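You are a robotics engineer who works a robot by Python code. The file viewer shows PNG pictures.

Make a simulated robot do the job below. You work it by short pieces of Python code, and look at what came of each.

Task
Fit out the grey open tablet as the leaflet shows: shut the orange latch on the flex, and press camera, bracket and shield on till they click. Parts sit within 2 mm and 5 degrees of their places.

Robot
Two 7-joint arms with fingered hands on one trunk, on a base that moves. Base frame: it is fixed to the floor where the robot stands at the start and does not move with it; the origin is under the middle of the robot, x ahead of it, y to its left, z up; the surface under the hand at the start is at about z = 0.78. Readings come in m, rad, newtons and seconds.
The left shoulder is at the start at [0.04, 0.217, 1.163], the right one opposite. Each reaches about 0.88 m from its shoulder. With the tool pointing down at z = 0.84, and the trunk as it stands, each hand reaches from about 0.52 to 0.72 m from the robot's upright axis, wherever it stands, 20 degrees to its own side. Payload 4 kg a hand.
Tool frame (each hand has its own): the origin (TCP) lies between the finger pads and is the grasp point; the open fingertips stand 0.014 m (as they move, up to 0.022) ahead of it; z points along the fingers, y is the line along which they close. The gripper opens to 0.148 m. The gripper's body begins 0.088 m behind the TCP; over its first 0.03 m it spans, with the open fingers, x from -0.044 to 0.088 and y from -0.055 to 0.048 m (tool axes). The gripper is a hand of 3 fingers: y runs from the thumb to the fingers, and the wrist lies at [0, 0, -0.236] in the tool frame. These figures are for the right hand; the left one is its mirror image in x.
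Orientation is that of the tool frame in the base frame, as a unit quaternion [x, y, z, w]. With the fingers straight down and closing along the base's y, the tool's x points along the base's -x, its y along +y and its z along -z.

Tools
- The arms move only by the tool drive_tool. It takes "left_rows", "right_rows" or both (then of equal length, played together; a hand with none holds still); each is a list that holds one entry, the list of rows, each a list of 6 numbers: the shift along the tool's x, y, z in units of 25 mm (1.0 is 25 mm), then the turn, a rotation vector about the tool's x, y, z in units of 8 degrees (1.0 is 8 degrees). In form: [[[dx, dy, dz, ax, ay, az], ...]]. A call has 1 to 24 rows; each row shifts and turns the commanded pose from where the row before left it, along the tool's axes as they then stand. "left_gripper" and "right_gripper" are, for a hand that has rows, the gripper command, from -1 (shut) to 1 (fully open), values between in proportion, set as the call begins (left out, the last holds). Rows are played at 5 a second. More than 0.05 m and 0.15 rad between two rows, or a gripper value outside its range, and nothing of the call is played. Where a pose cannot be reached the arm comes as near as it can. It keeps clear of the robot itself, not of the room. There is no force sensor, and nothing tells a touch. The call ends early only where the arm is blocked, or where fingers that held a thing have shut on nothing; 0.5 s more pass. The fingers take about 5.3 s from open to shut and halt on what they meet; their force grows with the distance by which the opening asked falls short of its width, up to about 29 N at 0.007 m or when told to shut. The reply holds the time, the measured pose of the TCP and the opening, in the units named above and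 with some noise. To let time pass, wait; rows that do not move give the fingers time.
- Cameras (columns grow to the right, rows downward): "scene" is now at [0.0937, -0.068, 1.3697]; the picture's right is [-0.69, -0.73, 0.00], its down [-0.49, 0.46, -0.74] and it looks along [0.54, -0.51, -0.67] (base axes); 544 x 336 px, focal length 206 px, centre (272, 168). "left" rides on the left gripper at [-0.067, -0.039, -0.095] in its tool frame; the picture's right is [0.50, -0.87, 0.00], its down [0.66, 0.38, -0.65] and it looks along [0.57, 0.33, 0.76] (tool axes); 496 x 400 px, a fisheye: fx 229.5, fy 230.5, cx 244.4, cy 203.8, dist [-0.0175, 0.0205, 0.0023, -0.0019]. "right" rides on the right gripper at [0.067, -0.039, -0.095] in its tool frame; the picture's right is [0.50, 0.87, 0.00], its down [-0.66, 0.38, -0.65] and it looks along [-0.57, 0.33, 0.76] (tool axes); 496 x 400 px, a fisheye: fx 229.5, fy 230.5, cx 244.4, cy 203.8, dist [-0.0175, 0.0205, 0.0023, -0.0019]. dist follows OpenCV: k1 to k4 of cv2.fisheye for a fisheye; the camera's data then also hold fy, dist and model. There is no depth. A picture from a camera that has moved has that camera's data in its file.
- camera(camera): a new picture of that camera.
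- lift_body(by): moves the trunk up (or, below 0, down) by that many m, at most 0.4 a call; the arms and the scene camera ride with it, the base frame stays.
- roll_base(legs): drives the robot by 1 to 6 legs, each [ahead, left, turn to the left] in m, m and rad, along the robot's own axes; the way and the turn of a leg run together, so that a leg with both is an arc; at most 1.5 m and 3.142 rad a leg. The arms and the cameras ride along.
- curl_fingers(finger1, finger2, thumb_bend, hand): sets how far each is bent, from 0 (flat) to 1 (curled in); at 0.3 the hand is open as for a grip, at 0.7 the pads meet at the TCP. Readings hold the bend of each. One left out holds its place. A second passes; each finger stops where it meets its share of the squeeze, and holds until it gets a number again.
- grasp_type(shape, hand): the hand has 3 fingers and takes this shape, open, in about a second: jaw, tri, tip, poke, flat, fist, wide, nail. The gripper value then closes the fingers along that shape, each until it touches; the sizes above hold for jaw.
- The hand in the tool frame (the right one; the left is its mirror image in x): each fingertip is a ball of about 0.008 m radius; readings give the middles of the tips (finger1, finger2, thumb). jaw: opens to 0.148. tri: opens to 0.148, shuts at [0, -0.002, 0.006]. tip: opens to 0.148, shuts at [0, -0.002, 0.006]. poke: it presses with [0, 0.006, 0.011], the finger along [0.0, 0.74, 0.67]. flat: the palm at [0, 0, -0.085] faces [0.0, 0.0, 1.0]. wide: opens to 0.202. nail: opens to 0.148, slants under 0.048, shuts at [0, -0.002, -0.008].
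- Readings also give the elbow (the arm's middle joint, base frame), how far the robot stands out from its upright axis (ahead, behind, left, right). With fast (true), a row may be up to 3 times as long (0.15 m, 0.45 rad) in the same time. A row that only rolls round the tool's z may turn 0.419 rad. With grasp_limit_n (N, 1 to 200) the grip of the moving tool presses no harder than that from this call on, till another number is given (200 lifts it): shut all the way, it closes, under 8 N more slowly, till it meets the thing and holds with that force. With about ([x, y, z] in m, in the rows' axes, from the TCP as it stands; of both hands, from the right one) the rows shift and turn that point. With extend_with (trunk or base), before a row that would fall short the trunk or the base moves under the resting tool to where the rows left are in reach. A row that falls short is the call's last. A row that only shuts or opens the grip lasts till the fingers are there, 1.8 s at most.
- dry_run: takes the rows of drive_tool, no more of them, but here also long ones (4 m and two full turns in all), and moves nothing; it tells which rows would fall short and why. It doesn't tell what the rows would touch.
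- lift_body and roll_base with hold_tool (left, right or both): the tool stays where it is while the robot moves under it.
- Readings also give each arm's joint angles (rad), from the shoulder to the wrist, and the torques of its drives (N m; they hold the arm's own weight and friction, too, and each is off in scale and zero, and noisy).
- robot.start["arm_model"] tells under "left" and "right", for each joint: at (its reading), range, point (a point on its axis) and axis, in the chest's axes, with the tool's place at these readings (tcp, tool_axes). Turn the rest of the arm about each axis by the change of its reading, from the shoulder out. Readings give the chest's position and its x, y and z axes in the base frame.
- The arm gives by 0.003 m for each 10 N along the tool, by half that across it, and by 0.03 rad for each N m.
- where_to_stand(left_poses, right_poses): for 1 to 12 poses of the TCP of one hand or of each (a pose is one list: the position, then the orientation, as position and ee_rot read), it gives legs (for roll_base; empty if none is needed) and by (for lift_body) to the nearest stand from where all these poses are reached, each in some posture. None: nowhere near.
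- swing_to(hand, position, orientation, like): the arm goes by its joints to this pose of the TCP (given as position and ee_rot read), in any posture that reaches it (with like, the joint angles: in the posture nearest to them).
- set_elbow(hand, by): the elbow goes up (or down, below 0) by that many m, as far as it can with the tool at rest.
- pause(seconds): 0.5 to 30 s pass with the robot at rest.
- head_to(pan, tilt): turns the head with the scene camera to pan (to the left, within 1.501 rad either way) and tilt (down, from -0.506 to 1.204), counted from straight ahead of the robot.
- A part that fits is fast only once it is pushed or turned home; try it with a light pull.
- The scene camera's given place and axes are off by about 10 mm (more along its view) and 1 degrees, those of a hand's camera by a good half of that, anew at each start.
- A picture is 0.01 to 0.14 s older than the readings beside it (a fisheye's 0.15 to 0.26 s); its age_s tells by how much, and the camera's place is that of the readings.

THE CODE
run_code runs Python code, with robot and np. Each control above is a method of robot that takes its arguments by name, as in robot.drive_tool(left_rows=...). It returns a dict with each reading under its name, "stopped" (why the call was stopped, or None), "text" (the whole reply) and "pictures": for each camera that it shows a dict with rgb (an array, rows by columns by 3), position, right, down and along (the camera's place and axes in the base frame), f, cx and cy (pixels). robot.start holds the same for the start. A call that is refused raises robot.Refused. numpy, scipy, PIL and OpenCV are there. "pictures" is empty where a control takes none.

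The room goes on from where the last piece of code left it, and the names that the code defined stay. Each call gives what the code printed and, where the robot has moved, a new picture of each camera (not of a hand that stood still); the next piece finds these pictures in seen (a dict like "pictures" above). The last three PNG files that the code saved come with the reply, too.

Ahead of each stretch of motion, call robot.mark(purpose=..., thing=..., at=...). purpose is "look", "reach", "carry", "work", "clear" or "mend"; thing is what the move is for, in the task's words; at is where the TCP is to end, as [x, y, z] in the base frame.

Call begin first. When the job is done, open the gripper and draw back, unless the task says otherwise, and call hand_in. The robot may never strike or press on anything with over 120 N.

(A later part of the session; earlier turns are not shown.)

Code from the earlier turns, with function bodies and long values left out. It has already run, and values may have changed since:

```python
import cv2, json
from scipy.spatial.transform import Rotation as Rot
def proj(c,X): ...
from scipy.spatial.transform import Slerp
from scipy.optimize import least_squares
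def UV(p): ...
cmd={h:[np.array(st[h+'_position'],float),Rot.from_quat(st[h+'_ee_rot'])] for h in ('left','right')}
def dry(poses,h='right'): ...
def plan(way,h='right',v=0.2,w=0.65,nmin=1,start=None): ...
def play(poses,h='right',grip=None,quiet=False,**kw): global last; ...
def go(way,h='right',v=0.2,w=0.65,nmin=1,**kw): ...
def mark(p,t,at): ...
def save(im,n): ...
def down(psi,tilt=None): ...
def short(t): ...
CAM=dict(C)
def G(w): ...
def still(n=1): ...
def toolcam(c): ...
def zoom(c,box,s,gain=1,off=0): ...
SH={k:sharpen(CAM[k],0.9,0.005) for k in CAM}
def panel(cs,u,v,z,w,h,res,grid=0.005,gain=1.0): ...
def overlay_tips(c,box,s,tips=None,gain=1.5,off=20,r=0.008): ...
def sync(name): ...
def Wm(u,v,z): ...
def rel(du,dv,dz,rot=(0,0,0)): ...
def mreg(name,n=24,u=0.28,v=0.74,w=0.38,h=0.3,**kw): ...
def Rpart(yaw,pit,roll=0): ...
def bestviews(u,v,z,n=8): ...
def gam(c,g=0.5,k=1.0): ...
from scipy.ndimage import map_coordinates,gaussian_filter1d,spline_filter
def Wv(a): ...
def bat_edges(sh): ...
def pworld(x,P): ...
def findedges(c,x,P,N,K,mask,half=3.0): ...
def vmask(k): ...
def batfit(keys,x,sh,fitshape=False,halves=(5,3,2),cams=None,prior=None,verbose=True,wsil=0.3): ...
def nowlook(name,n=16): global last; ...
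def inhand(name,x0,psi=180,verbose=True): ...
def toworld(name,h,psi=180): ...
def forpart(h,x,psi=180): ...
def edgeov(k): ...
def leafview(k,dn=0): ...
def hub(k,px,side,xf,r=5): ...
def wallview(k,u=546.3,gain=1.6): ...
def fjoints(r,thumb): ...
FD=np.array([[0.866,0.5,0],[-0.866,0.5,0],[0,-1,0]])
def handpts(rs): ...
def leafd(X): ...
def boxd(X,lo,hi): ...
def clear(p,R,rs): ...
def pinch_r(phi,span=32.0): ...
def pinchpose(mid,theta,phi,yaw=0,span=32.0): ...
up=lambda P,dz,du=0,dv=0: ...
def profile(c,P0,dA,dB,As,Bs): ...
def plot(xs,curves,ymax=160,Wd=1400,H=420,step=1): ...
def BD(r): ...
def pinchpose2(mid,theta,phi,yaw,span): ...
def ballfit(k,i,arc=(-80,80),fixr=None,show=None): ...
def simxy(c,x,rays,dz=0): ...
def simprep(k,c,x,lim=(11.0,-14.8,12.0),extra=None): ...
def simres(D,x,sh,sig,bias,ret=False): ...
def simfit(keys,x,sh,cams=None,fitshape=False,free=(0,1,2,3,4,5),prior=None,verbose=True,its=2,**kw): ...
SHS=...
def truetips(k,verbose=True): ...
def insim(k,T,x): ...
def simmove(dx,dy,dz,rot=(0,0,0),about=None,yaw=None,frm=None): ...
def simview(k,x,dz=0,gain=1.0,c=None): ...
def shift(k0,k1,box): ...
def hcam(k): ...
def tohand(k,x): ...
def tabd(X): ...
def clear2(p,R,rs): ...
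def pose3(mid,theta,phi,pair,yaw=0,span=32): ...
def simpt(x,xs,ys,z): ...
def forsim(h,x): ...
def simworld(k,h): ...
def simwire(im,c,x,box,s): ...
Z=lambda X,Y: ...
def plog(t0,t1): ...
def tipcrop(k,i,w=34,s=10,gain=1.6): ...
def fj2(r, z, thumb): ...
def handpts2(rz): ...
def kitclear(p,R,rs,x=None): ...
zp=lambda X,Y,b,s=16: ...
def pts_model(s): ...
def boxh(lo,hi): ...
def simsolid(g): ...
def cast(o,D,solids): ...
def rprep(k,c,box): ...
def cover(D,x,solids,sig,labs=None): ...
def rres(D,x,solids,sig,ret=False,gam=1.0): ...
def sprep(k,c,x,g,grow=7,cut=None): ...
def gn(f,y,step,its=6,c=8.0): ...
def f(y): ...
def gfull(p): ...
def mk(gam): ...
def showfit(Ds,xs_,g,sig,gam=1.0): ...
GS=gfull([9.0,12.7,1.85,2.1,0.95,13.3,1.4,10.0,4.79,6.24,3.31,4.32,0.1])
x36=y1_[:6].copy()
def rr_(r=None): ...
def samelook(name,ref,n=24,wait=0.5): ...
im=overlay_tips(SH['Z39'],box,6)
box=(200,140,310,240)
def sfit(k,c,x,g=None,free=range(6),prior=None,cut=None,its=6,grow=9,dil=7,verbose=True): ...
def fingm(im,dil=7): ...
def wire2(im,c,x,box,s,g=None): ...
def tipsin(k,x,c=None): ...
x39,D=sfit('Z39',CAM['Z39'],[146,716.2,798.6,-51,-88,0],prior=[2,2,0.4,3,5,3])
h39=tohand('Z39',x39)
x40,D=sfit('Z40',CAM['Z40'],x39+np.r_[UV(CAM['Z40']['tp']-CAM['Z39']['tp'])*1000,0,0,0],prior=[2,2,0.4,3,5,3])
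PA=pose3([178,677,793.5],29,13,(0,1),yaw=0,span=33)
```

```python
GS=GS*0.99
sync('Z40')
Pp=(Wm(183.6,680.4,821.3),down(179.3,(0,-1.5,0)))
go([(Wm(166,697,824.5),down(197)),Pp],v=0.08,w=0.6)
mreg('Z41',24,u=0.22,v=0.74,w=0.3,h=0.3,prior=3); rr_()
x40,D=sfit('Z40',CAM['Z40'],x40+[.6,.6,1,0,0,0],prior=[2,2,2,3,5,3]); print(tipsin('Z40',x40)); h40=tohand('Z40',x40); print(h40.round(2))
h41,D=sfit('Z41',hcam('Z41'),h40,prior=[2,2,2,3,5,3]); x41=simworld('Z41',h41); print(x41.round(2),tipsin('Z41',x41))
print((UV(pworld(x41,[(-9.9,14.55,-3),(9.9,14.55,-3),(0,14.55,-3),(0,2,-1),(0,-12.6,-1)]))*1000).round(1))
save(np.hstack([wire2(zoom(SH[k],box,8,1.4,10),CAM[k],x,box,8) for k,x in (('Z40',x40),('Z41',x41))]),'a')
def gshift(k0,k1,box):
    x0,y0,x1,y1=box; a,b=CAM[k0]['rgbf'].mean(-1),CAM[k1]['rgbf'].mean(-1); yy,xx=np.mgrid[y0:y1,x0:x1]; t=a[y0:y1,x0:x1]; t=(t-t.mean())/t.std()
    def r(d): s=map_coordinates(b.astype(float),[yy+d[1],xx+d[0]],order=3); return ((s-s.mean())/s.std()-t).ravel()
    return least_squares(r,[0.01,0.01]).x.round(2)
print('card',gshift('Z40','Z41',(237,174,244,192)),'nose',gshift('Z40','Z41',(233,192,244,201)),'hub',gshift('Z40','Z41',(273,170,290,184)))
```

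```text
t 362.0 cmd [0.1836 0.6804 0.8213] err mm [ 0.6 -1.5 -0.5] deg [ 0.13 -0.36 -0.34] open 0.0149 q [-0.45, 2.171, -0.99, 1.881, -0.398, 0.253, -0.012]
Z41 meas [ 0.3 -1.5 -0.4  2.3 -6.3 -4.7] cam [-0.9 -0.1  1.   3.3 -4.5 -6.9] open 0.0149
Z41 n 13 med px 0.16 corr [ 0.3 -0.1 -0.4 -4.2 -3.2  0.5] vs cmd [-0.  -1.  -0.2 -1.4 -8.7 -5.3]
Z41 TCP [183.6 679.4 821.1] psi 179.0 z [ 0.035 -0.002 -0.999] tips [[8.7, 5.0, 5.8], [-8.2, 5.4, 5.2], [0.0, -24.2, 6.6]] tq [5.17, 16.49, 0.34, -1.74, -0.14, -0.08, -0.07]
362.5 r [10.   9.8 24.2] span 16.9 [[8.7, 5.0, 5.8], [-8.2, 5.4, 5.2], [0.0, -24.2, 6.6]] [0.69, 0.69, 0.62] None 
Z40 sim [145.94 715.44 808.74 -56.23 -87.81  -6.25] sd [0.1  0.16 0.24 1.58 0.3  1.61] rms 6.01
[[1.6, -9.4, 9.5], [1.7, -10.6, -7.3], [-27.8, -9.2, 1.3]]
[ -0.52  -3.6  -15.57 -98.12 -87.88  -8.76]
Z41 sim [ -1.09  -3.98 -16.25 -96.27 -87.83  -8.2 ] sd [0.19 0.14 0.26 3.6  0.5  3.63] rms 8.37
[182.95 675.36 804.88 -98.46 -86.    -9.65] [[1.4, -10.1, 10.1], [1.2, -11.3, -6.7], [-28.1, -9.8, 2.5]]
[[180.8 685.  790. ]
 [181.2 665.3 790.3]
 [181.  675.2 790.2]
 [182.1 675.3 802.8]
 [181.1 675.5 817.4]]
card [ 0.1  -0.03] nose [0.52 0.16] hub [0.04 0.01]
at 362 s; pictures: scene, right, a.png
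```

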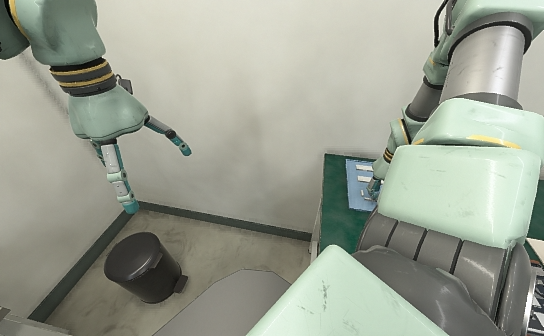

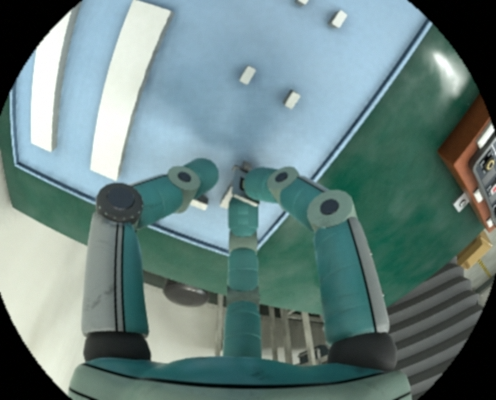

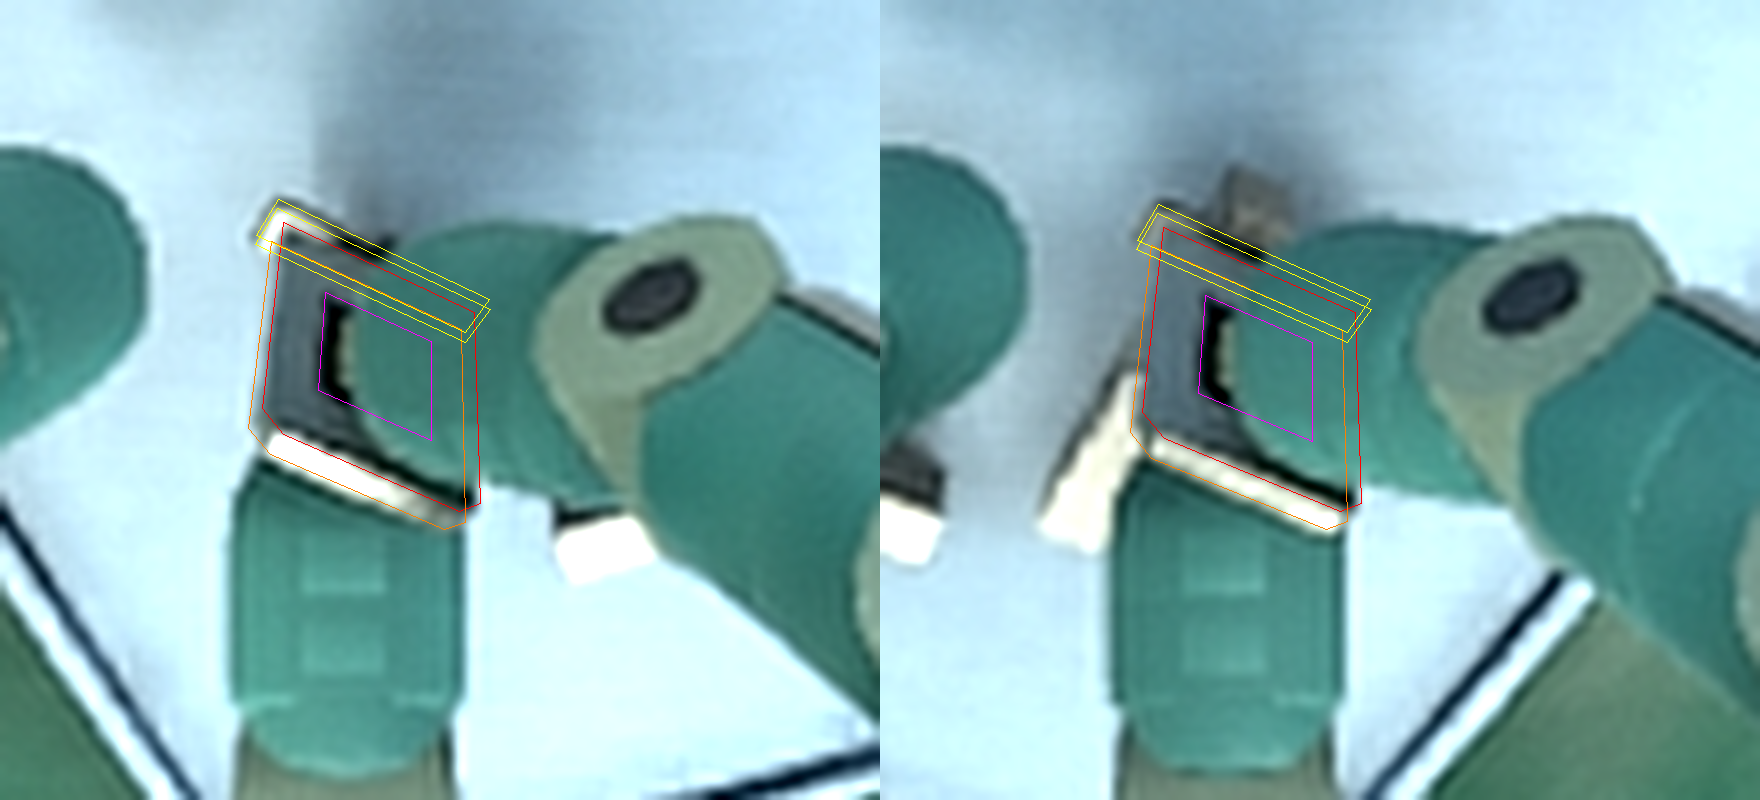

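```python
h=np.array([1.2,-2.7,-12.7,-90,-88,0.])
h41,D=sfit('Z41',hcam('Z41'),h,free=(0,1,3,4,5),prior=[2,2,2,3,5,1]); x41=simworld('Z41',h41); print(x41.round(2),tipsin('Z41',x41))
print((UV(pworld(x41,[(-9.9,14.55,-3),(9.9,14.55,-3),(0,14.55,-3),(0,2,-1),(0,-12.6,-1)]))*1000).round(1))
save(wire2(zoom(SH['Z41'],box,8,1.4,10),CAM['Z41'],x41,box,8),'a')
save(panel(['Z41'],0.168,0.682,0.7914,0.07,0.05,0.00008,0.005,1.3),'b')
```

```text
Z41 sim [  1.13  -2.63 -12.7  -88.75 -88.91   0.08] sd [0.09 0.11 2.04 0.49 2.06] rms 8.59
[185.07 676.71 808.49 -96.18 -87.09  -6.62] [[2.5, -6.8, 7.6], [2.5, -7.6, -9.2], [-26.9, -6.2, -0.3]]
[[182.7 686.5 793.7]
 [182.9 666.7 793.9]
 [182.8 676.6 793.8]
 [184.2 676.7 806.4]
 [183.4 676.8 821. ]]
at 362 s; pictures: a.png, b.png
```

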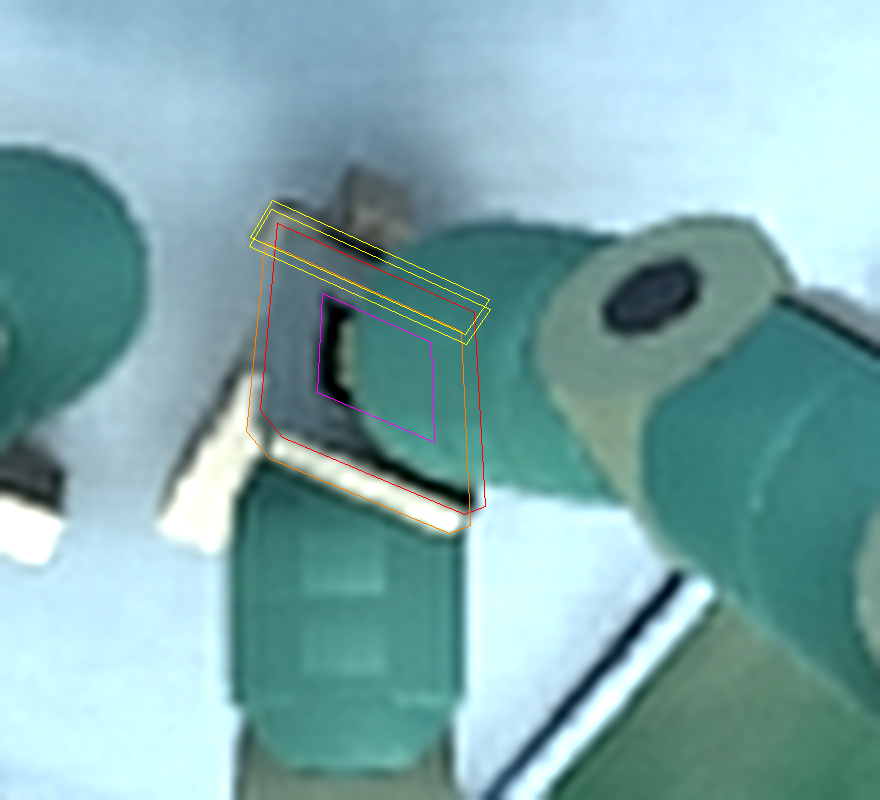

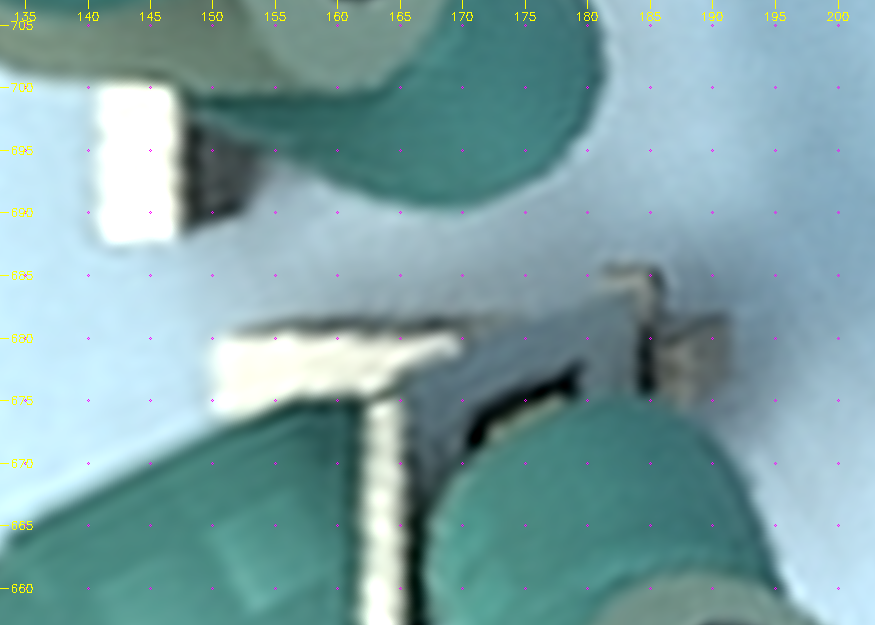

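```python
go([rel(0,0.5,-2.8)],v=0.02,nmin=2)
mreg('Z42',24,u=0.22,v=0.74,w=0.3,h=0.3,prior=3); rr_()
print('card',gshift('Z41','Z42',(237,174,244,192)),'nose',gshift('Z41','Z42',(233,192,244,201)),'nose2',gshift('Z41','Z42',(246,198,258,209)),'hub',gshift('Z41','Z42',(273,170,290,184)))
h42,D=sfit('Z42',hcam('Z42'),h41,free=(0,1,3,4,5),prior=[2,2,2,3,5,1]); x42=simworld('Z42',h42); print(x42.round(2),tipsin('Z42',x42))
print((UV(pworld(x42,[(-9.9,14.55,-3),(9.9,14.55,-3),(0,14.55,-3),(0,2,-1),(0,-12.6,-1)]))*1000).round(1))
save(np.hstack([zoom(SH[k],box,8,1.6,10) for k in ('Z41','Z42')]),'a')
save(panel(['Z42'],0.168,0.682,0.7914,0.07,0.05,0.00008,0.005,1.3),'b')
```

```text
t 363.2 cmd [0.1836 0.6809 0.8185] err mm [ 0.5 -2.1  0.5] deg [ 0.13 -0.36 -0.27] open 0.0149 q [-0.457, 2.164, -0.984, 1.874, -0.4, 0.253, -0.012]
Z42 meas [ 0.6 -2.   0.5  2.3 -6.3 -4.7] cam [-0.5  0.3 -0.1  1.2 -5.2 -4.7] open 0.0149
Z42 n 9 med px 0.13 corr [ 0.5  0.3 -0.5  0.4 -2.9 -0.8] vs cmd [ 0.6 -0.6 -0.3  2.1 -8.6 -5.5]
Z42 TCP [184.2 680.3 818.2] psi 179.0 z [ 0.035  0.002 -0.999] tips [[8.7, 5.0, 5.8], [-8.2, 5.4, 5.2], [0.0, -24.2, 6.6]] tq [5.0, 16.26, 0.38, -1.15, -0.1, -0.13, 0.02]
363.7 r [10.   9.8 24.2] span 16.9 [[8.7, 5.0, 5.8], [-8.2, 5.4, 5.2], [0.0, -24.2, 6.6]] [0.69, 0.69, 0.62] None 
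card [0.16 1.5 ] nose [0.39 2.01] nose2 [0.38 1.62] hub [-0.01  0.03]
Z42 sim [  0.28  -3.43 -12.7  -87.97 -89.11  -0.36] sd [0.11 0.09 2.14 0.68 2.09] rms 8.63
[184.83 676.83 805.53 -92.1  -87.31  -3.74] [[1.9, -6.8, 8.5], [1.6, -7.6, -8.4], [-27.6, -6.2, 1.1]]
[[182.2 686.6 790.8]
 [182.8 666.8 790.9]
 [182.5 676.7 790.9]
 [183.9 676.8 803.5]
 [183.2 676.8 818.1]]
at 364 s; pictures: scene, a.png, b.png
```

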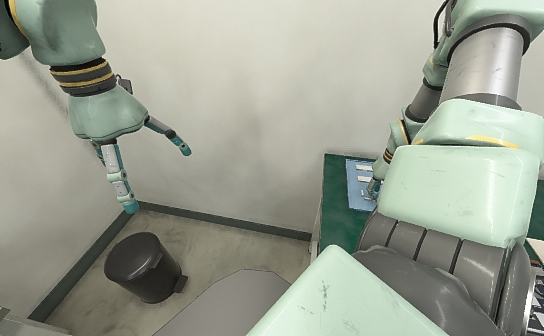

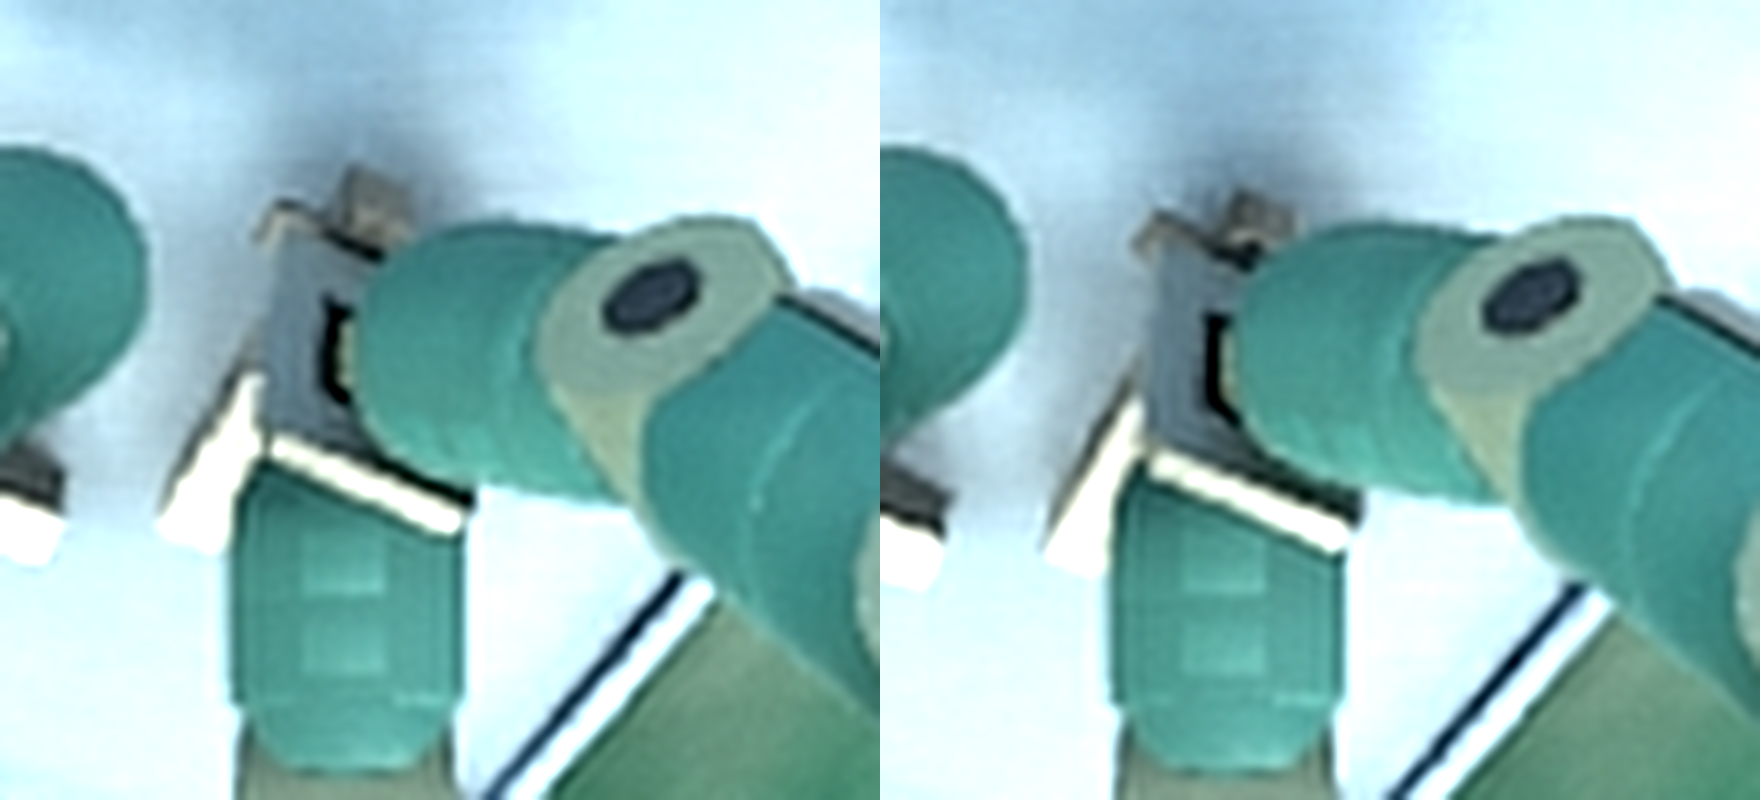

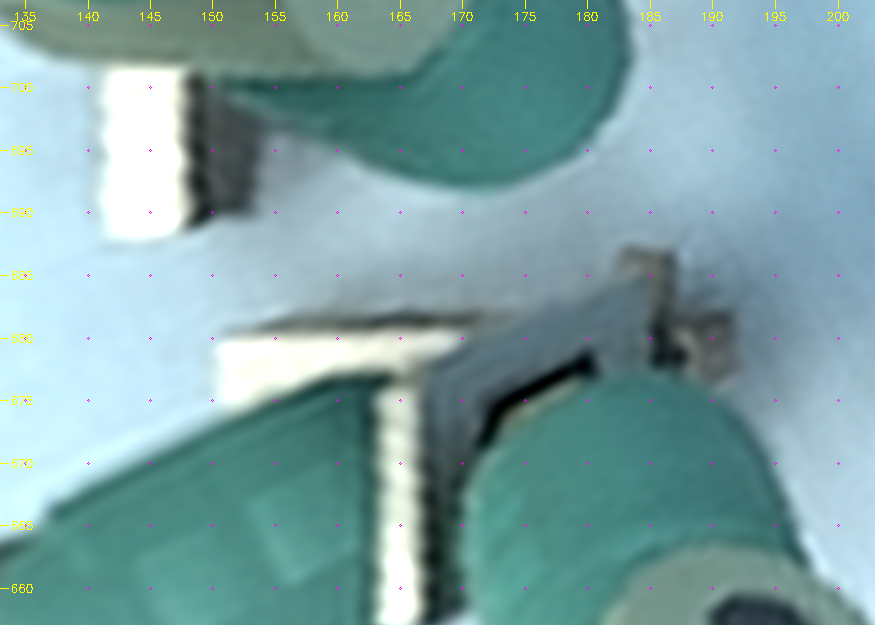

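```python
play(still(3)+plan([rel(-5,8.3,1.0)],v=0.02,nmin=3),grip=G(0.031))
mreg('Z43',24,u=0.22,v=0.74,w=0.3,h=0.3,prior=3); rr_()
x43,D=sfit('Z43',CAM['Z43'],[185.6,677.5,806.2,-90,-89.5,0],prior=[2,2,2,3,0.5,0.3]); print(tipsin('Z43',x43))
box=(190,125,320,240)
save(wire2(zoom(SH['Z43'],box,8,1.4,10),CAM['Z43'],x43,box,8),'a')
save(panel(['Z43'],0.168,0.682,0.7914,0.07,0.05,0.00008,0.005,1.3),'b')
```

```text
t 365.8 cmd [0.1786 0.6892 0.8195] err mm [-0.3 -2.1 -0.8] deg [ 0.13 -0.36 -0.27] open 0.0302 q [-0.48, 2.166, -0.953, 1.852, -0.401, 0.276, -0.007]
Z43 meas [-0.2 -2.1 -0.7  2.3 -6.3 -4.7] cam [-1.  -0.2 -0.   2.7 -4.4 -5.2] open 0.0302
Z43 n 11 med px 0.13 corr [ 0.7 -0.2 -0.7 -1.8 -0.5 -0.8] vs cmd [ 0.1 -1.3 -1.   0.6 -5.9 -5.7]
Z43 TCP [178.7 687.9 818.5] psi 179.0 z [ 0.032  0.    -0.999] tips [[21.7, 12.5, 6.0], [-20.6, 10.9, 6.2], [0.2, -21.8, 6.2]] tq [5.55, 16.36, 0.24, -1.4, -0.11, -0.14, 0.02]
366.3 r [25.  23.3 21.8] span 42.3 [[21.7, 12.5, 6.0], [-20.6, 10.9, 6.2], [0.2, -21.8, 6.2]] [0.61, 0.62, 0.62] None 
Z43 sim [184.97 676.57 805.13 -90.06 -89.05   0.01] sd [0.09 0.07 0.16 0.51 0.28 0.45] rms 6.04
[[1.5, -7.7, 15.5], [-0.8, -6.9, -26.8], [-33.1, -7.2, -5.4]]
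at 366 s; pictures: scene, right, a.png, b.png
```

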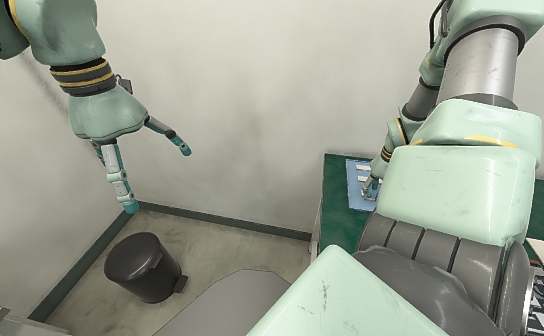

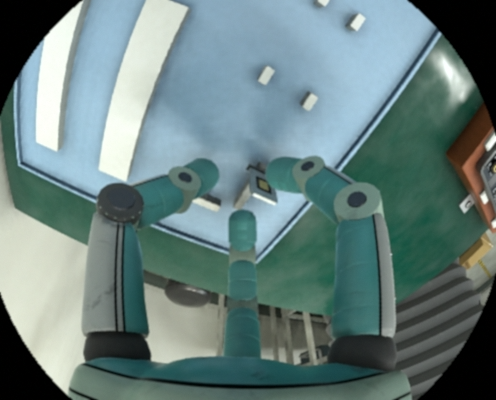

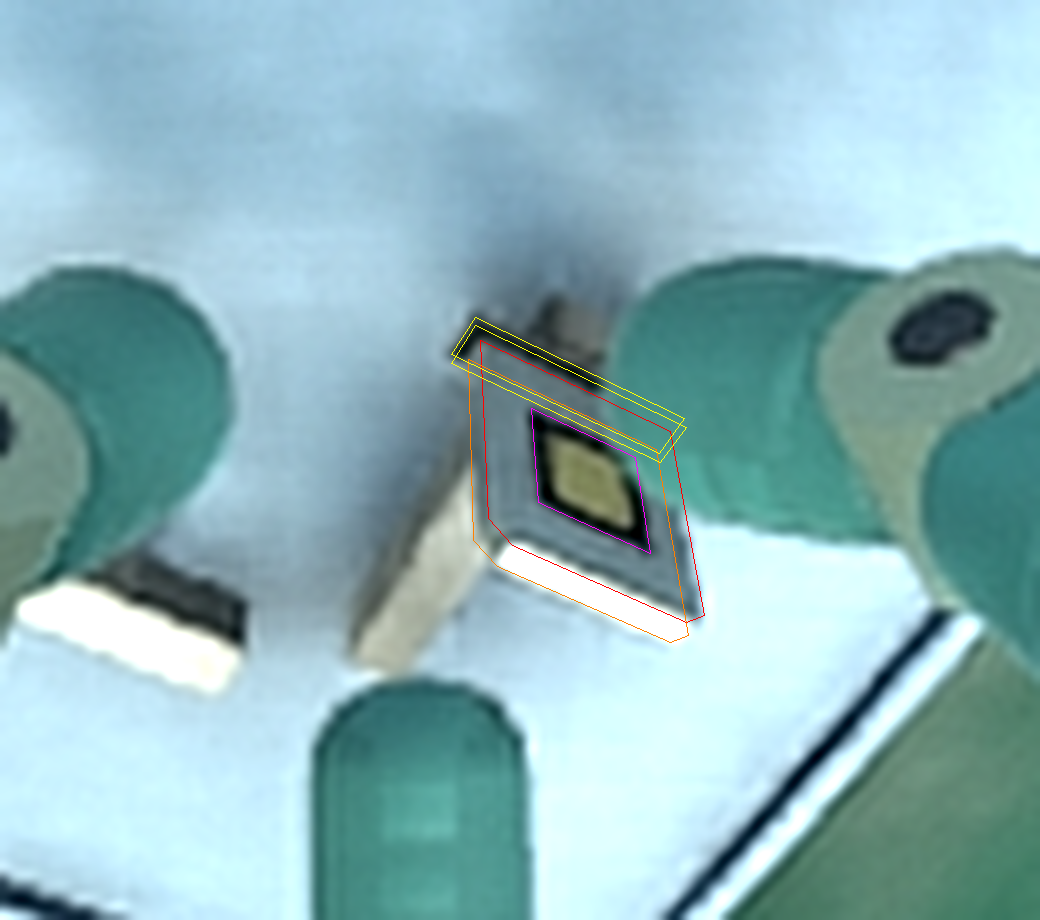

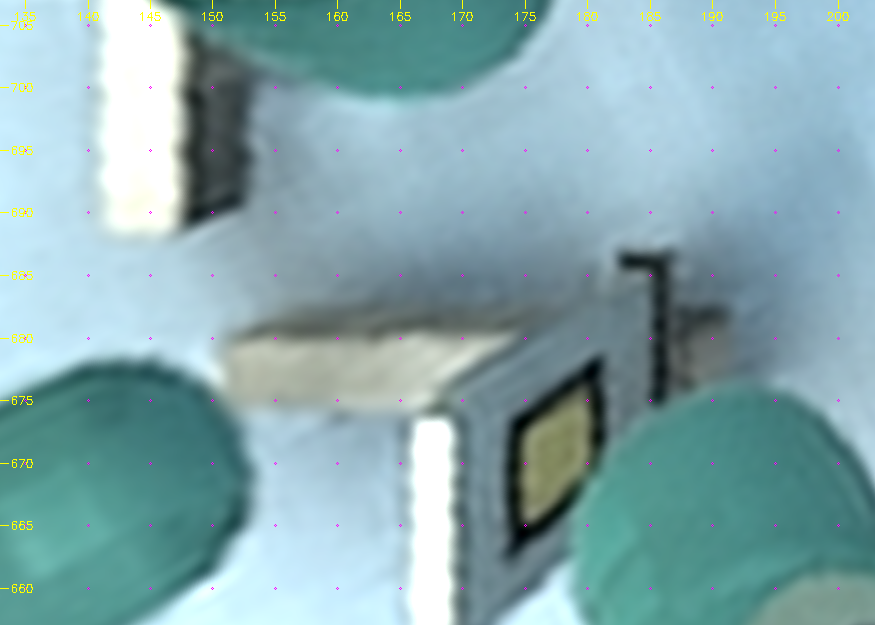

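```python
go([rel(-13.5,0.7,0.8)],v=0.012)
mreg('Z44',24,u=0.22,v=0.74,w=0.3,h=0.3,prior=3); rr_()
box=(190,115,320,230)
save(zoom(SH['Z44'],box,8,1.4,10),'a')
save(panel(['Z44'],0.168,0.682,0.7940,0.07,0.05,0.00008,0.005,1.3),'b')
```

```text
t 367.8 cmd [0.1651 0.6899 0.8203] err mm [ 0.4 -1.1 -0.3] deg [ 0.13 -0.36 -0.27] open 0.0302 q [-0.517, 2.185, -0.911, 1.861, -0.393, 0.271, 0.017]
Z44 meas [ 0.5 -0.9 -0.2  2.3 -6.3 -4.7] cam [ 0.   1.2  1.5  1.6 -2.8 -6.4] open 0.0302
Z44 n 10 med px 0.16 corr [ 0.9 -0.9 -1.5 -3.3 -1.6  1.5] vs cmd [ 1.2 -0.7 -0.9 -1.4 -6.1 -4.1]
Z44 TCP [166.3 689.2 819.4] psi 179.1 z [ 0.032 -0.002 -0.999] tips [[21.7, 12.5, 6.0], [-20.6, 10.9, 6.2], [0.2, -21.8, 6.2]] tq [6.27, 15.03, 0.37, -1.25, -0.18, -0.15, 0.05]
368.3 r [25.  23.3 21.8] span 42.3 [[21.7, 12.5, 6.0], [-20.6, 10.9, 6.2], [0.2, -21.8, 6.2]] [0.61, 0.62, 0.62] None
at 368 s; pictures: scene, right, a.png, b.png
```

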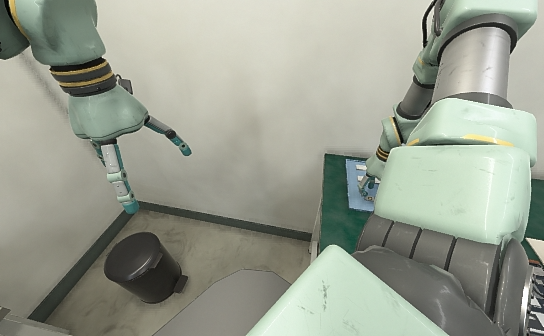

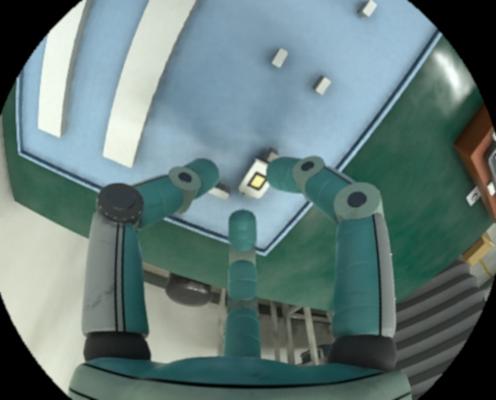

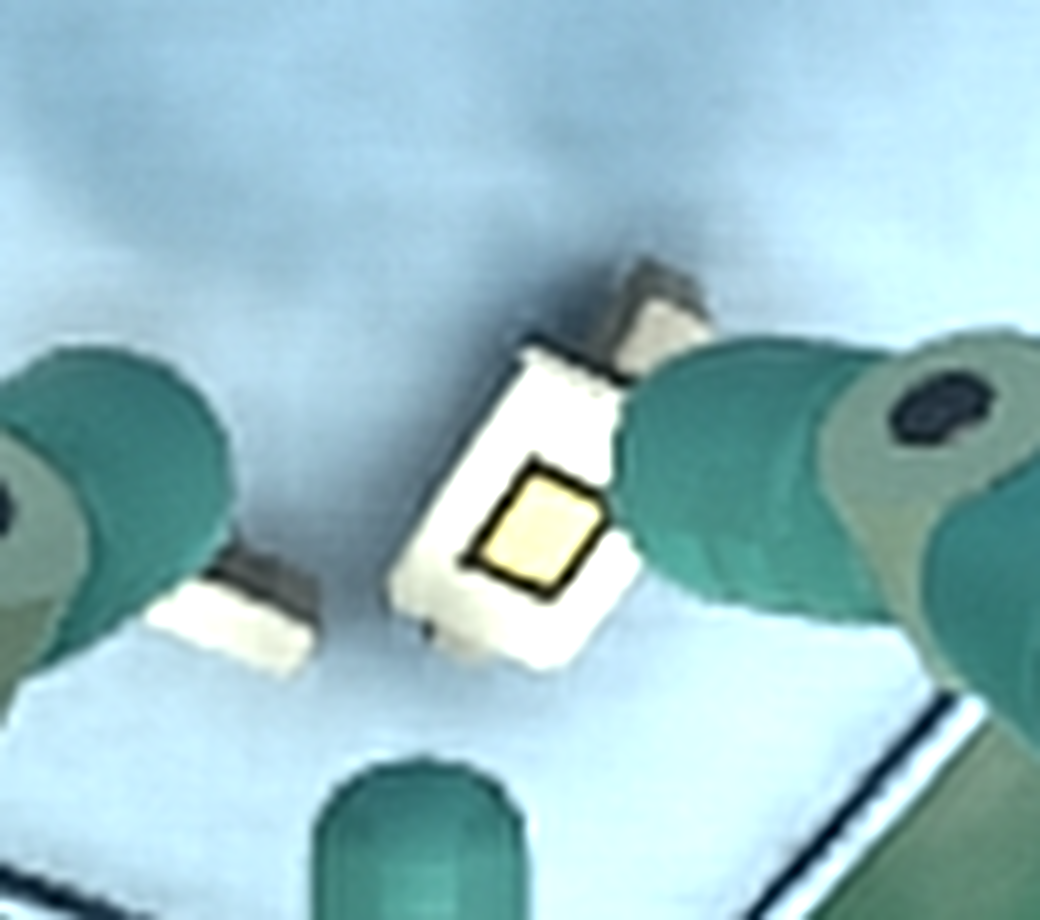

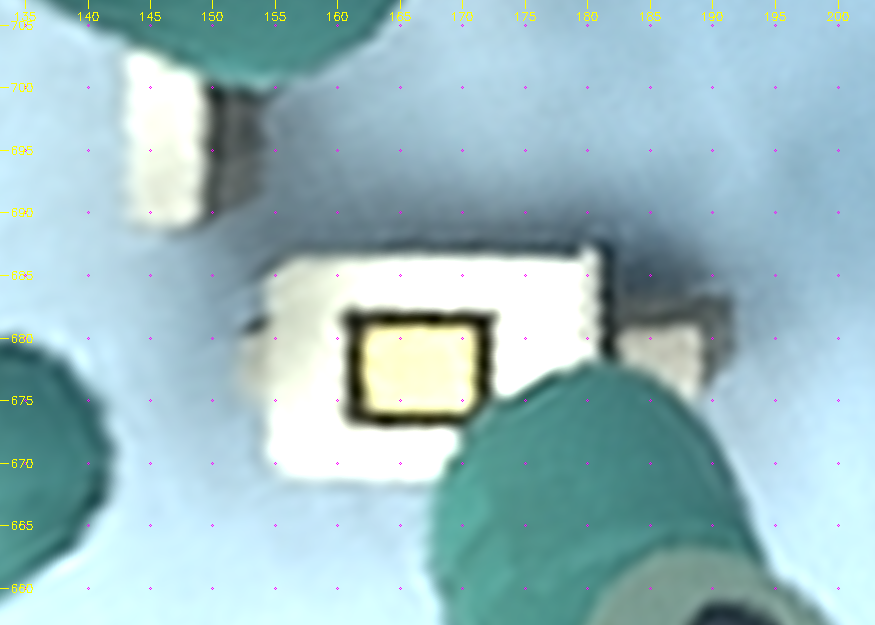

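```python
x44,D=sfit('Z44',CAM['Z44'],[166.5,677.6,794.1,-90,2.1,0],prior=[2,2,2,3,0.5,0.3])
x44b,_=simfit(['Z44'],x44,SHS)
def depth(theta,phi,span,L,pit=3,rt=10):
    rs=[*pinch_r(phi,span),rt]; z=809.4+L*np.sin(np.radians(pit))
    a=clear2(*pose3([546.5+L,507,z],theta,phi,(0,1),0,span),rs); a2=clear2(*pose3([546.5+L,507,z+6],theta,phi,(0,1),0,span),rs)
    for u in np.arange(572,550,-0.25):
        b=clear2(*pose3([u,507,z],theta,phi,(0,1),0,span),rs)
        if b[2]<0 or b[4]<0: break
    return float(a[0]),a[1],float(a2[0]),a2[1],'depth',round(545-(u-L),1),b[3] if b[2]<0 else 'ledge '+b[5]
for span,L in ((32.6,21.2),(34.2,26.4)):
    print(span,L)
    for th in (24,26,28,30):
        for ph in (9,12,15,18): print(th,ph,depth(th,ph,span,L))
```

```text
Z44 sim [166.24 677.31 793.4  -90.32   1.28  -0.06] sd [0.05 0.04 0.09 0.17 0.22 0.23] rms 4.97
['Z44'] sim [167.   677.83 794.75 -89.65   2.43   0.65] sd [0.34 0.24 0.62 0.17 0.41 0.63] sig,bias [ 0.93 -0.06] rms 4.5 
32.6 21.2
24 9 (4.2, 'f2.0', 1.7, 'f2.0', 'depth', np.float64(1.5), 'f0.2')
24 12 (5.1, 'palm-88', 5.1, 'palm-88', 'depth', np.float64(2.2), 'f0.2')
24 15 (6.3, 'palm-88', 5.9, 'palm-88', 'depth', np.float64(3.2), 'f0.2')
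24 18 (7.7, 'palm-88', 7.5, 'palm-88', 'depth', np.float64(2.2), 'ledge f1.2')
26 9 (5.7, 'f2.0', 3.3, 'f2.0', 'depth', np.float64(1.0), 'f0.2')
26 12 (8.8, 'palm-88', 6.6, 'f2.0', 'depth', np.float64(1.7), 'f0.2')
26 15 (9.9, 'palm-88', 9.6, 'palm-88', 'depth', np.float64(2.5), 'f0.2')
26 18 (11.4, 'palm-88', 11.0, 'palm-88', 'depth', np.float64(1.5), 'ledge f1.2')
28 9 (7.1, 'f2.0', 4.5, 'f2.0', 'depth', np.float64(0.7), 'f0.2')
28 12 (10.7, 'f2.0', 8.1, 'f2.0', 'depth', np.float64(1.2), 'f0.2')
28 15 (13.5, 'palm-88', 11.8, 'f2.0', 'depth', np.float64(1.7), 'ledge f1.2')
28 18 (15.1, 'palm-88', 14.6, 'palm-88', 'depth', np.float64(-0.0), 'ledge f1.2')
30 9 (8.5, 'f2.0', 5.7, 'f2.0', 'depth', np.float64(-0.0), 'f0.2')
30 12 (12.0, 'f2.0', 9.5, 'f2.0', 'depth', np.float64(1.0), 'f0.2')
30 15 (15.7, 'f2.0', 13.1, 'f2.0', 'depth', np.float64(0.2), 'ledge f1.2')
30 18 (18.7, 'palm-88', 16.9, 'f2.0', 'depth', np.float64(-1.8), 'ledge f1.2')
34.2 26.4
24 9 (-0.9, 'palm-88', -1.4, 'f2.0', 'depth', np.float64(7.1), 'f0.2')
24 12 (-0.4, 'palm-88', -0.4, 'palm-88', 'depth', np.float64(7.9), 'f0.2')
24 15 (1.3, 'palm-88', 0.4, 'palm-88', 'depth', np.float64(8.4), 'f0.2')
24 18 (2.3, 'palm-88', 2.4, 'palm-88', 'depth', np.float64(8.6), 'ledge f1.2')
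26 9 (2.7, 'f2.0', 0.3, 'f2.0', 'depth', np.float64(6.6), 'f0.2')
26 12 (3.3, 'palm-88', 3.3, 'palm-88', 'depth', np.float64(7.4), 'f0.2')
26 15 (4.6, 'palm-88', 4.1, 'palm-88', 'depth', np.float64(8.1), 'f0.2')
26 18 (5.9, 'palm-88', 5.8, 'palm-88', 'depth', np.float64(7.6), 'ledge f1.2')
28 9 (4.3, 'f2.0', 1.7, 'f2.0', 'depth', np.float64(6.1), 'f0.2')
28 12 (7.0, 'palm-88', 5.3, 'f2.0', 'depth', np.float64(6.9), 'f0.2')
28 15 (8.2, 'palm-88', 7.8, 'palm-88', 'depth', np.float64(7.6), 'f0.2')
28 18 (9.6, 'palm-88', 9.3, 'palm-88', 'depth', np.float64(6.6), 'ledge f1.2')
30 9 (5.8, 'f2.0', 3.1, 'f2.0', 'depth', np.float64(5.6), 'f0.2')
30 12 (9.3, 'f2.0', 6.9, 'f2.0', 'depth', np.float64(6.4), 'f0.2')
30 15 (11.8, 'palm-88', 10.5, 'f2.0', 'depth', np.float64(6.9), 'ledge f1.2')
30 18 (13.3, 'palm-88', 12.9, 'palm-88', 'depth', np.float64(5.1), 'ledge f1.2')
at 368 s; pictures: none, as the robot has not moved
```

```python
def linkframe(T,i):
    r=np.hypot(*T[:2]); z=T[2]; z=5.8 if z>3.5 else z; J=fj2(r,z,i==2); ax=(J[3,0]-J[2,0])*FD[i]+(J[3,1]-J[2,1])*np.array([0,0,1.]); ax/=np.linalg.norm(ax)
    lat=np.cross([0,0,1.],FD[i]); dor=np.cross(lat,ax); dor*=np.sign(dor@FD[i]+dor[2]); return np.stack([ax,dor,lat])
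def tipedges(k,i,T=None):
    c=CAM[k]; ct=toolcam(c); T=np.array(c['rd']['right_fingertips'])[i]*1000 if T is None else T; F=linkframe(T,i); o=ct['position']*1000
    q0=proj(ct,T/1000)[0]; x0,y0=(q0-45).astype(int).clip(0); im=c['rgbf'][y0:y0+90,x0:x0+90].astype(float); sp=[spline_filter(im[...,j]) for j in range(3)]
    d=T-o; d/=np.linalg.norm(d); a=F[0]-d*(F[0]@d); a/=np.linalg.norm(a); b=np.cross(d,a)
    th=np.radians(np.arange(-100,101,4)); s=np.arange(5.3,11.2,0.03); R_=[];W_=[]
    for w in th:
        q=proj(ct,(T+s[:,None]*(np.cos(w)*a+np.sin(w)*b))/1000)-[x0,y0]; v=np.stack([map_coordinates(x,[q[:,1],q[:,0]],order=3,prefilter=False) for x in sp],1)
        g=np.linalg.norm(np.gradient(gaussian_filter1d(v,8,axis=0,mode='nearest'),axis=0),axis=1); j=np.argmax(g); vi=v[max(j-35,0)]
        ok=20<j<len(s)-20 and (vi[1]-vi[0])>0.28*vi[1] and g[j]>0.35
        R_.append(s[j]); W_.append(ok)
    R_=np.array(R_); W_=np.array(W_,bool)
    if W_.sum()<20: return None
    B=lambda t:np.stack([t*0+1]+[f(m*t) for m in (1,2,3,4) for f in (np.cos,np.sin)],1); lam=np.r_[0.01,0.01,0.01,.1,.1,.3,.3,.5,.5]
    co=least_squares(lambda x:np.r_[B(th[W_])@x-(R_[W_]-8),x*lam],np.zeros(9),loss='cauchy',f_scale=0.12).x
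    Rs=B(th)@co+8; dR=(B(th+1e-3)-B(th-1e-3))@co/2e-3; W_&=(np.abs(Rs-R_)<0.2)&(np.abs(th)<np.radians(93))
    er=np.cos(th)[:,None]*a+np.sin(th)[:,None]*b; et=-np.sin(th)[:,None]*a+np.cos(th)[:,None]*b; X=T+R_[:,None]*er; tan=dR[:,None]*er+Rs[:,None]*et
    n=np.cross(tan,X-o); n/=np.linalg.norm(n,axis=1)[:,None]; n*=np.sign((n*er).sum(1))[:,None]
    return dict(k=k,i=i,T=T,F=F,n=n[W_],h=((X-T)*n).sum(1)[W_],o=o,frac=W_.mean())
E=[];seenT=set()
for k in CAM:
    rd=CAM[k].get('rd')
    if not rd or 'right_fingertips' not in rd or k in('Z38','Z37','Z31','Z8','Z7','Z19','X3'): continue
    for i in range(3):
        key=(i,tuple(rd['right_fingertips'][i]))
        if key in seenT: continue
        try: e=tipedges(k,i)
        except Exception as ex: e=None
        if e and e['frac']>0.72: E.append(e); seenT.add(key)
print(len(E),[sum(e['i']==i for e in E) for i in range(3)],sum(e['T'][2]>3.5 for e in E))
def hb(nl):
    a,d,l=nl.T; return np.stack([a**i*d**j for i in range(5) for j in range(5-i)],1)
A=np.vstack([np.c_[hb(e['n']@e['F'].T),np.full(len(e['h']),e['i']==2),(e['i']==2)*(e['n']@e['F'].T)[:,:2],e['n'],np.cross(e['T'],e['n'])/100] for e in E]); b=np.concatenate([e['h'] for e in E])-8
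lam=np.r_[[0.05]*15,3,6,6,0.1,0.1,0.1,6,6,6]
sol=least_squares(lambda x:np.r_[A@x-b,x*lam],np.zeros(A.shape[1]),loss='soft_l1',f_scale=0.4).x; print(sol.round(2),(A@sol-b).std())
for ang in range(-90,91,30): print(ang,(hb(np.array([[np.cos(np.radians(ang)),np.sin(np.radians(ang)),0]]))@sol[:15]+8).round(2),end=' ')
print('lat',(hb(np.array([[0,0,1.]]))@sol[:15]+8).round(2))
# bootstrap
idx=np.cumsum([0]+[len(e['h']) for e in E]); bs=[]
for _ in range(60):
    j=np.concatenate([np.arange(idx[t],idx[t+1]) for t in np.random.randint(0,len(E),len(E))]); bs.append(np.linalg.lstsq(np.vstack([A[j],np.diag(lam)]),np.r_[b[j],lam*0],rcond=None)[0][18:21])
print(np.mean(bs,0).round(2),np.std(bs,0).round(2))
```

```text
93 [23, 27, 43] 28
[ 0.85  0.96  0.64  0.39 -0.43  1.39  0.4  -1.27 -0.95 -9.35  2.87  3.29 15.75 -2.12 -9.04 -0.04  0.02  0.01 -0.31  0.49  0.18  0.44  0.56  0.22] 0.5407676658837318
-90 [7.71] -60 [7.64] -30 [7.66] 0 [7.59] 30 [9.64] 60 [10.33] 90 [10.41] lat [8.85]
[-0.31  0.48  0.31] [0.36 0.21 0.34]
at 368 s; pictures: none, as the robot has not moved
```

```python
TH,PHI,SPAN=27,15,34.3
r1f,r2f=pinch_r(PHI,SPAN); print(r1f,r2f)
sync('Z44')
xs=np.array([166.7,677.6,794.2,-90,2.1,0])
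mid=UV(pworld(xs,[(0,13.9,-1.04)]))[0]*1000; print(mid)
PA=pose3(mid,TH,PHI,(0,1),0,SPAN); Ppre=up(PA,5,0,2.7)
rs=[35,r2f,10.5]
Pm=(Wm(178,690,816),Slerp([0,1],Rot.concatenate([cmd['right'][1],PA[1]]))(0.8))
ps=plan([Pm,Ppre],v=0.03,w=0.62)
print(len(ps),short(dry(ps)))
for p,R in ps+[up(PA,0,0,2.7),PA]: print(kitclear(p,R,rs,xs))
```

```text
28.005832725820994 10.250846231788076
[180.6288 677.6    793.67  ]
11 every row is in reach
[np.float64(14.2), 'f1.2', [15.7, 11.3, 15.6]]
[np.float64(14.0), 'f1.2', [14.9, 10.8, 15.8]]
[np.float64(13.9), 'f1.2', [14.2, 10.1, 15.8]]
[np.float64(13.8), 'f1.2', [13.7, 9.5, 14.9]]
[np.float64(13.9), 'f1.2', [13.2, 9.0, 14.1]]
[np.float64(14.0), 'f1.2', [12.6, 8.6, 13.6]]
[np.float64(14.1), 'f1.2', [11.7, 8.2, 13.3]]
[np.float64(14.1), 'f1.1', [10.4, 7.9, 13.3]]
[np.float64(12.1), 'f1.1', [7.4, 5.5, 12.3]]
[np.float64(8.0), 'f0.2', [4.5, 2.9, 11.1]]
[np.float64(5.7), 'f0.2', [3.7, 2.4, 10.9]]
[np.float64(0.7), 'f0.2', [3.5, 2.0, 8.6]]
[np.float64(0.7), 'f0.2', [6.2, -0.7, 7.9]]
at 368 s; pictures: scene
```

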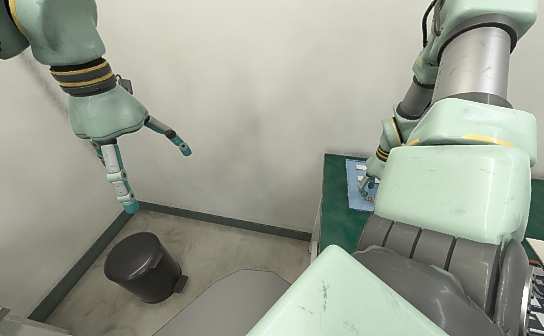

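```python
mark('reach','SIM tray',PA[0])
last=robot.curl_fingers(finger1=BD(34.5),finger2=BD(r2f),thumb_bend=BD(10.5),hand='right'); rr_()
play(ps)
mreg('Z45',32,u=0.22,v=0.74,w=0.3,h=0.3,prior=3); rr_()
box=(200,130,320,240)
x45,D=sfit('Z45',CAM['Z45'],xs,prior=[2,2,2,3,0.3,0.2]); print(tipsin('Z45',x45))
x45b,_=simfit(['Z45'],xs,SHS,free=(0,1,2,3),its=3)
save(np.hstack([zoom(SH['Z45'],box,8,1.4,10),wire2(overlay_tips(SH['Z45'],box,8),CAM['Z45'],x45,box,8)]),'a')
```

```text
369.6 r [33.5 15.8 13.2] span 43.3 [[29.0, 16.7, 6.3], [-13.5, 8.3, 7.0], [0.1, -13.2, 5.6]] [0.56, 0.65, 0.67] None 
t 372.3 cmd [0.1845 0.6902 0.8071] err mm [-2.4 -1.1 -0.1] deg [ 0.17  0.3  -0.28] open 0.0282 q [-1.152, 2.552, -0.764, 1.859, 0.106, 0.187, 1.237]
Z45 meas [-2.6 -1.1  0.1  4.4  5.8 -2.5] cam [-1.6 -0.3  1.1  4.1  5.4  1.9] open 0.0282
Z45 n 28 med px 0.19 corr [ 0.5 -0.5 -0.   0.7  0.3  0.9] vs cmd [-1.6 -1.2  0.6  4.9  5.9  0.6]
Z45 TCP [182.9 689.  807.7] psi 106.6 z [ 0.449  0.005 -0.894] tips [[30.4, 17.8, 6.2], [-11.5, 5.7, 6.1], [-0.6, -12.4, 6.1]] tq [11.5, 5.47, -4.01, -0.29, -0.17, -0.08, -0.04]
372.8 r [35.2 12.8 12.4] span 43.6 [[30.4, 17.8, 6.2], [-11.5, 5.7, 6.1], [-0.6, -12.4, 6.1]] [0.55, 0.68, 0.67] None 
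Z45 sim [166.53 676.79 795.07 -89.97   2.31  -0.99] sd [0.03 0.05 0.13 0.25 0.4  0.43] rms 6.7
[[21.8, 10.9, 1.9], [-21.8, 11.7, 3.3], [-15.8, 30.2, 11.6]]
['Z45'] sim [166.48 676.85 794.88 -89.82   2.1    0.  ] sd [0.05 0.11 0.28 0.16] sig,bias [ 0.93 -0.11] rms 7.0
at 373 s; pictures: scene, right, a.png
```

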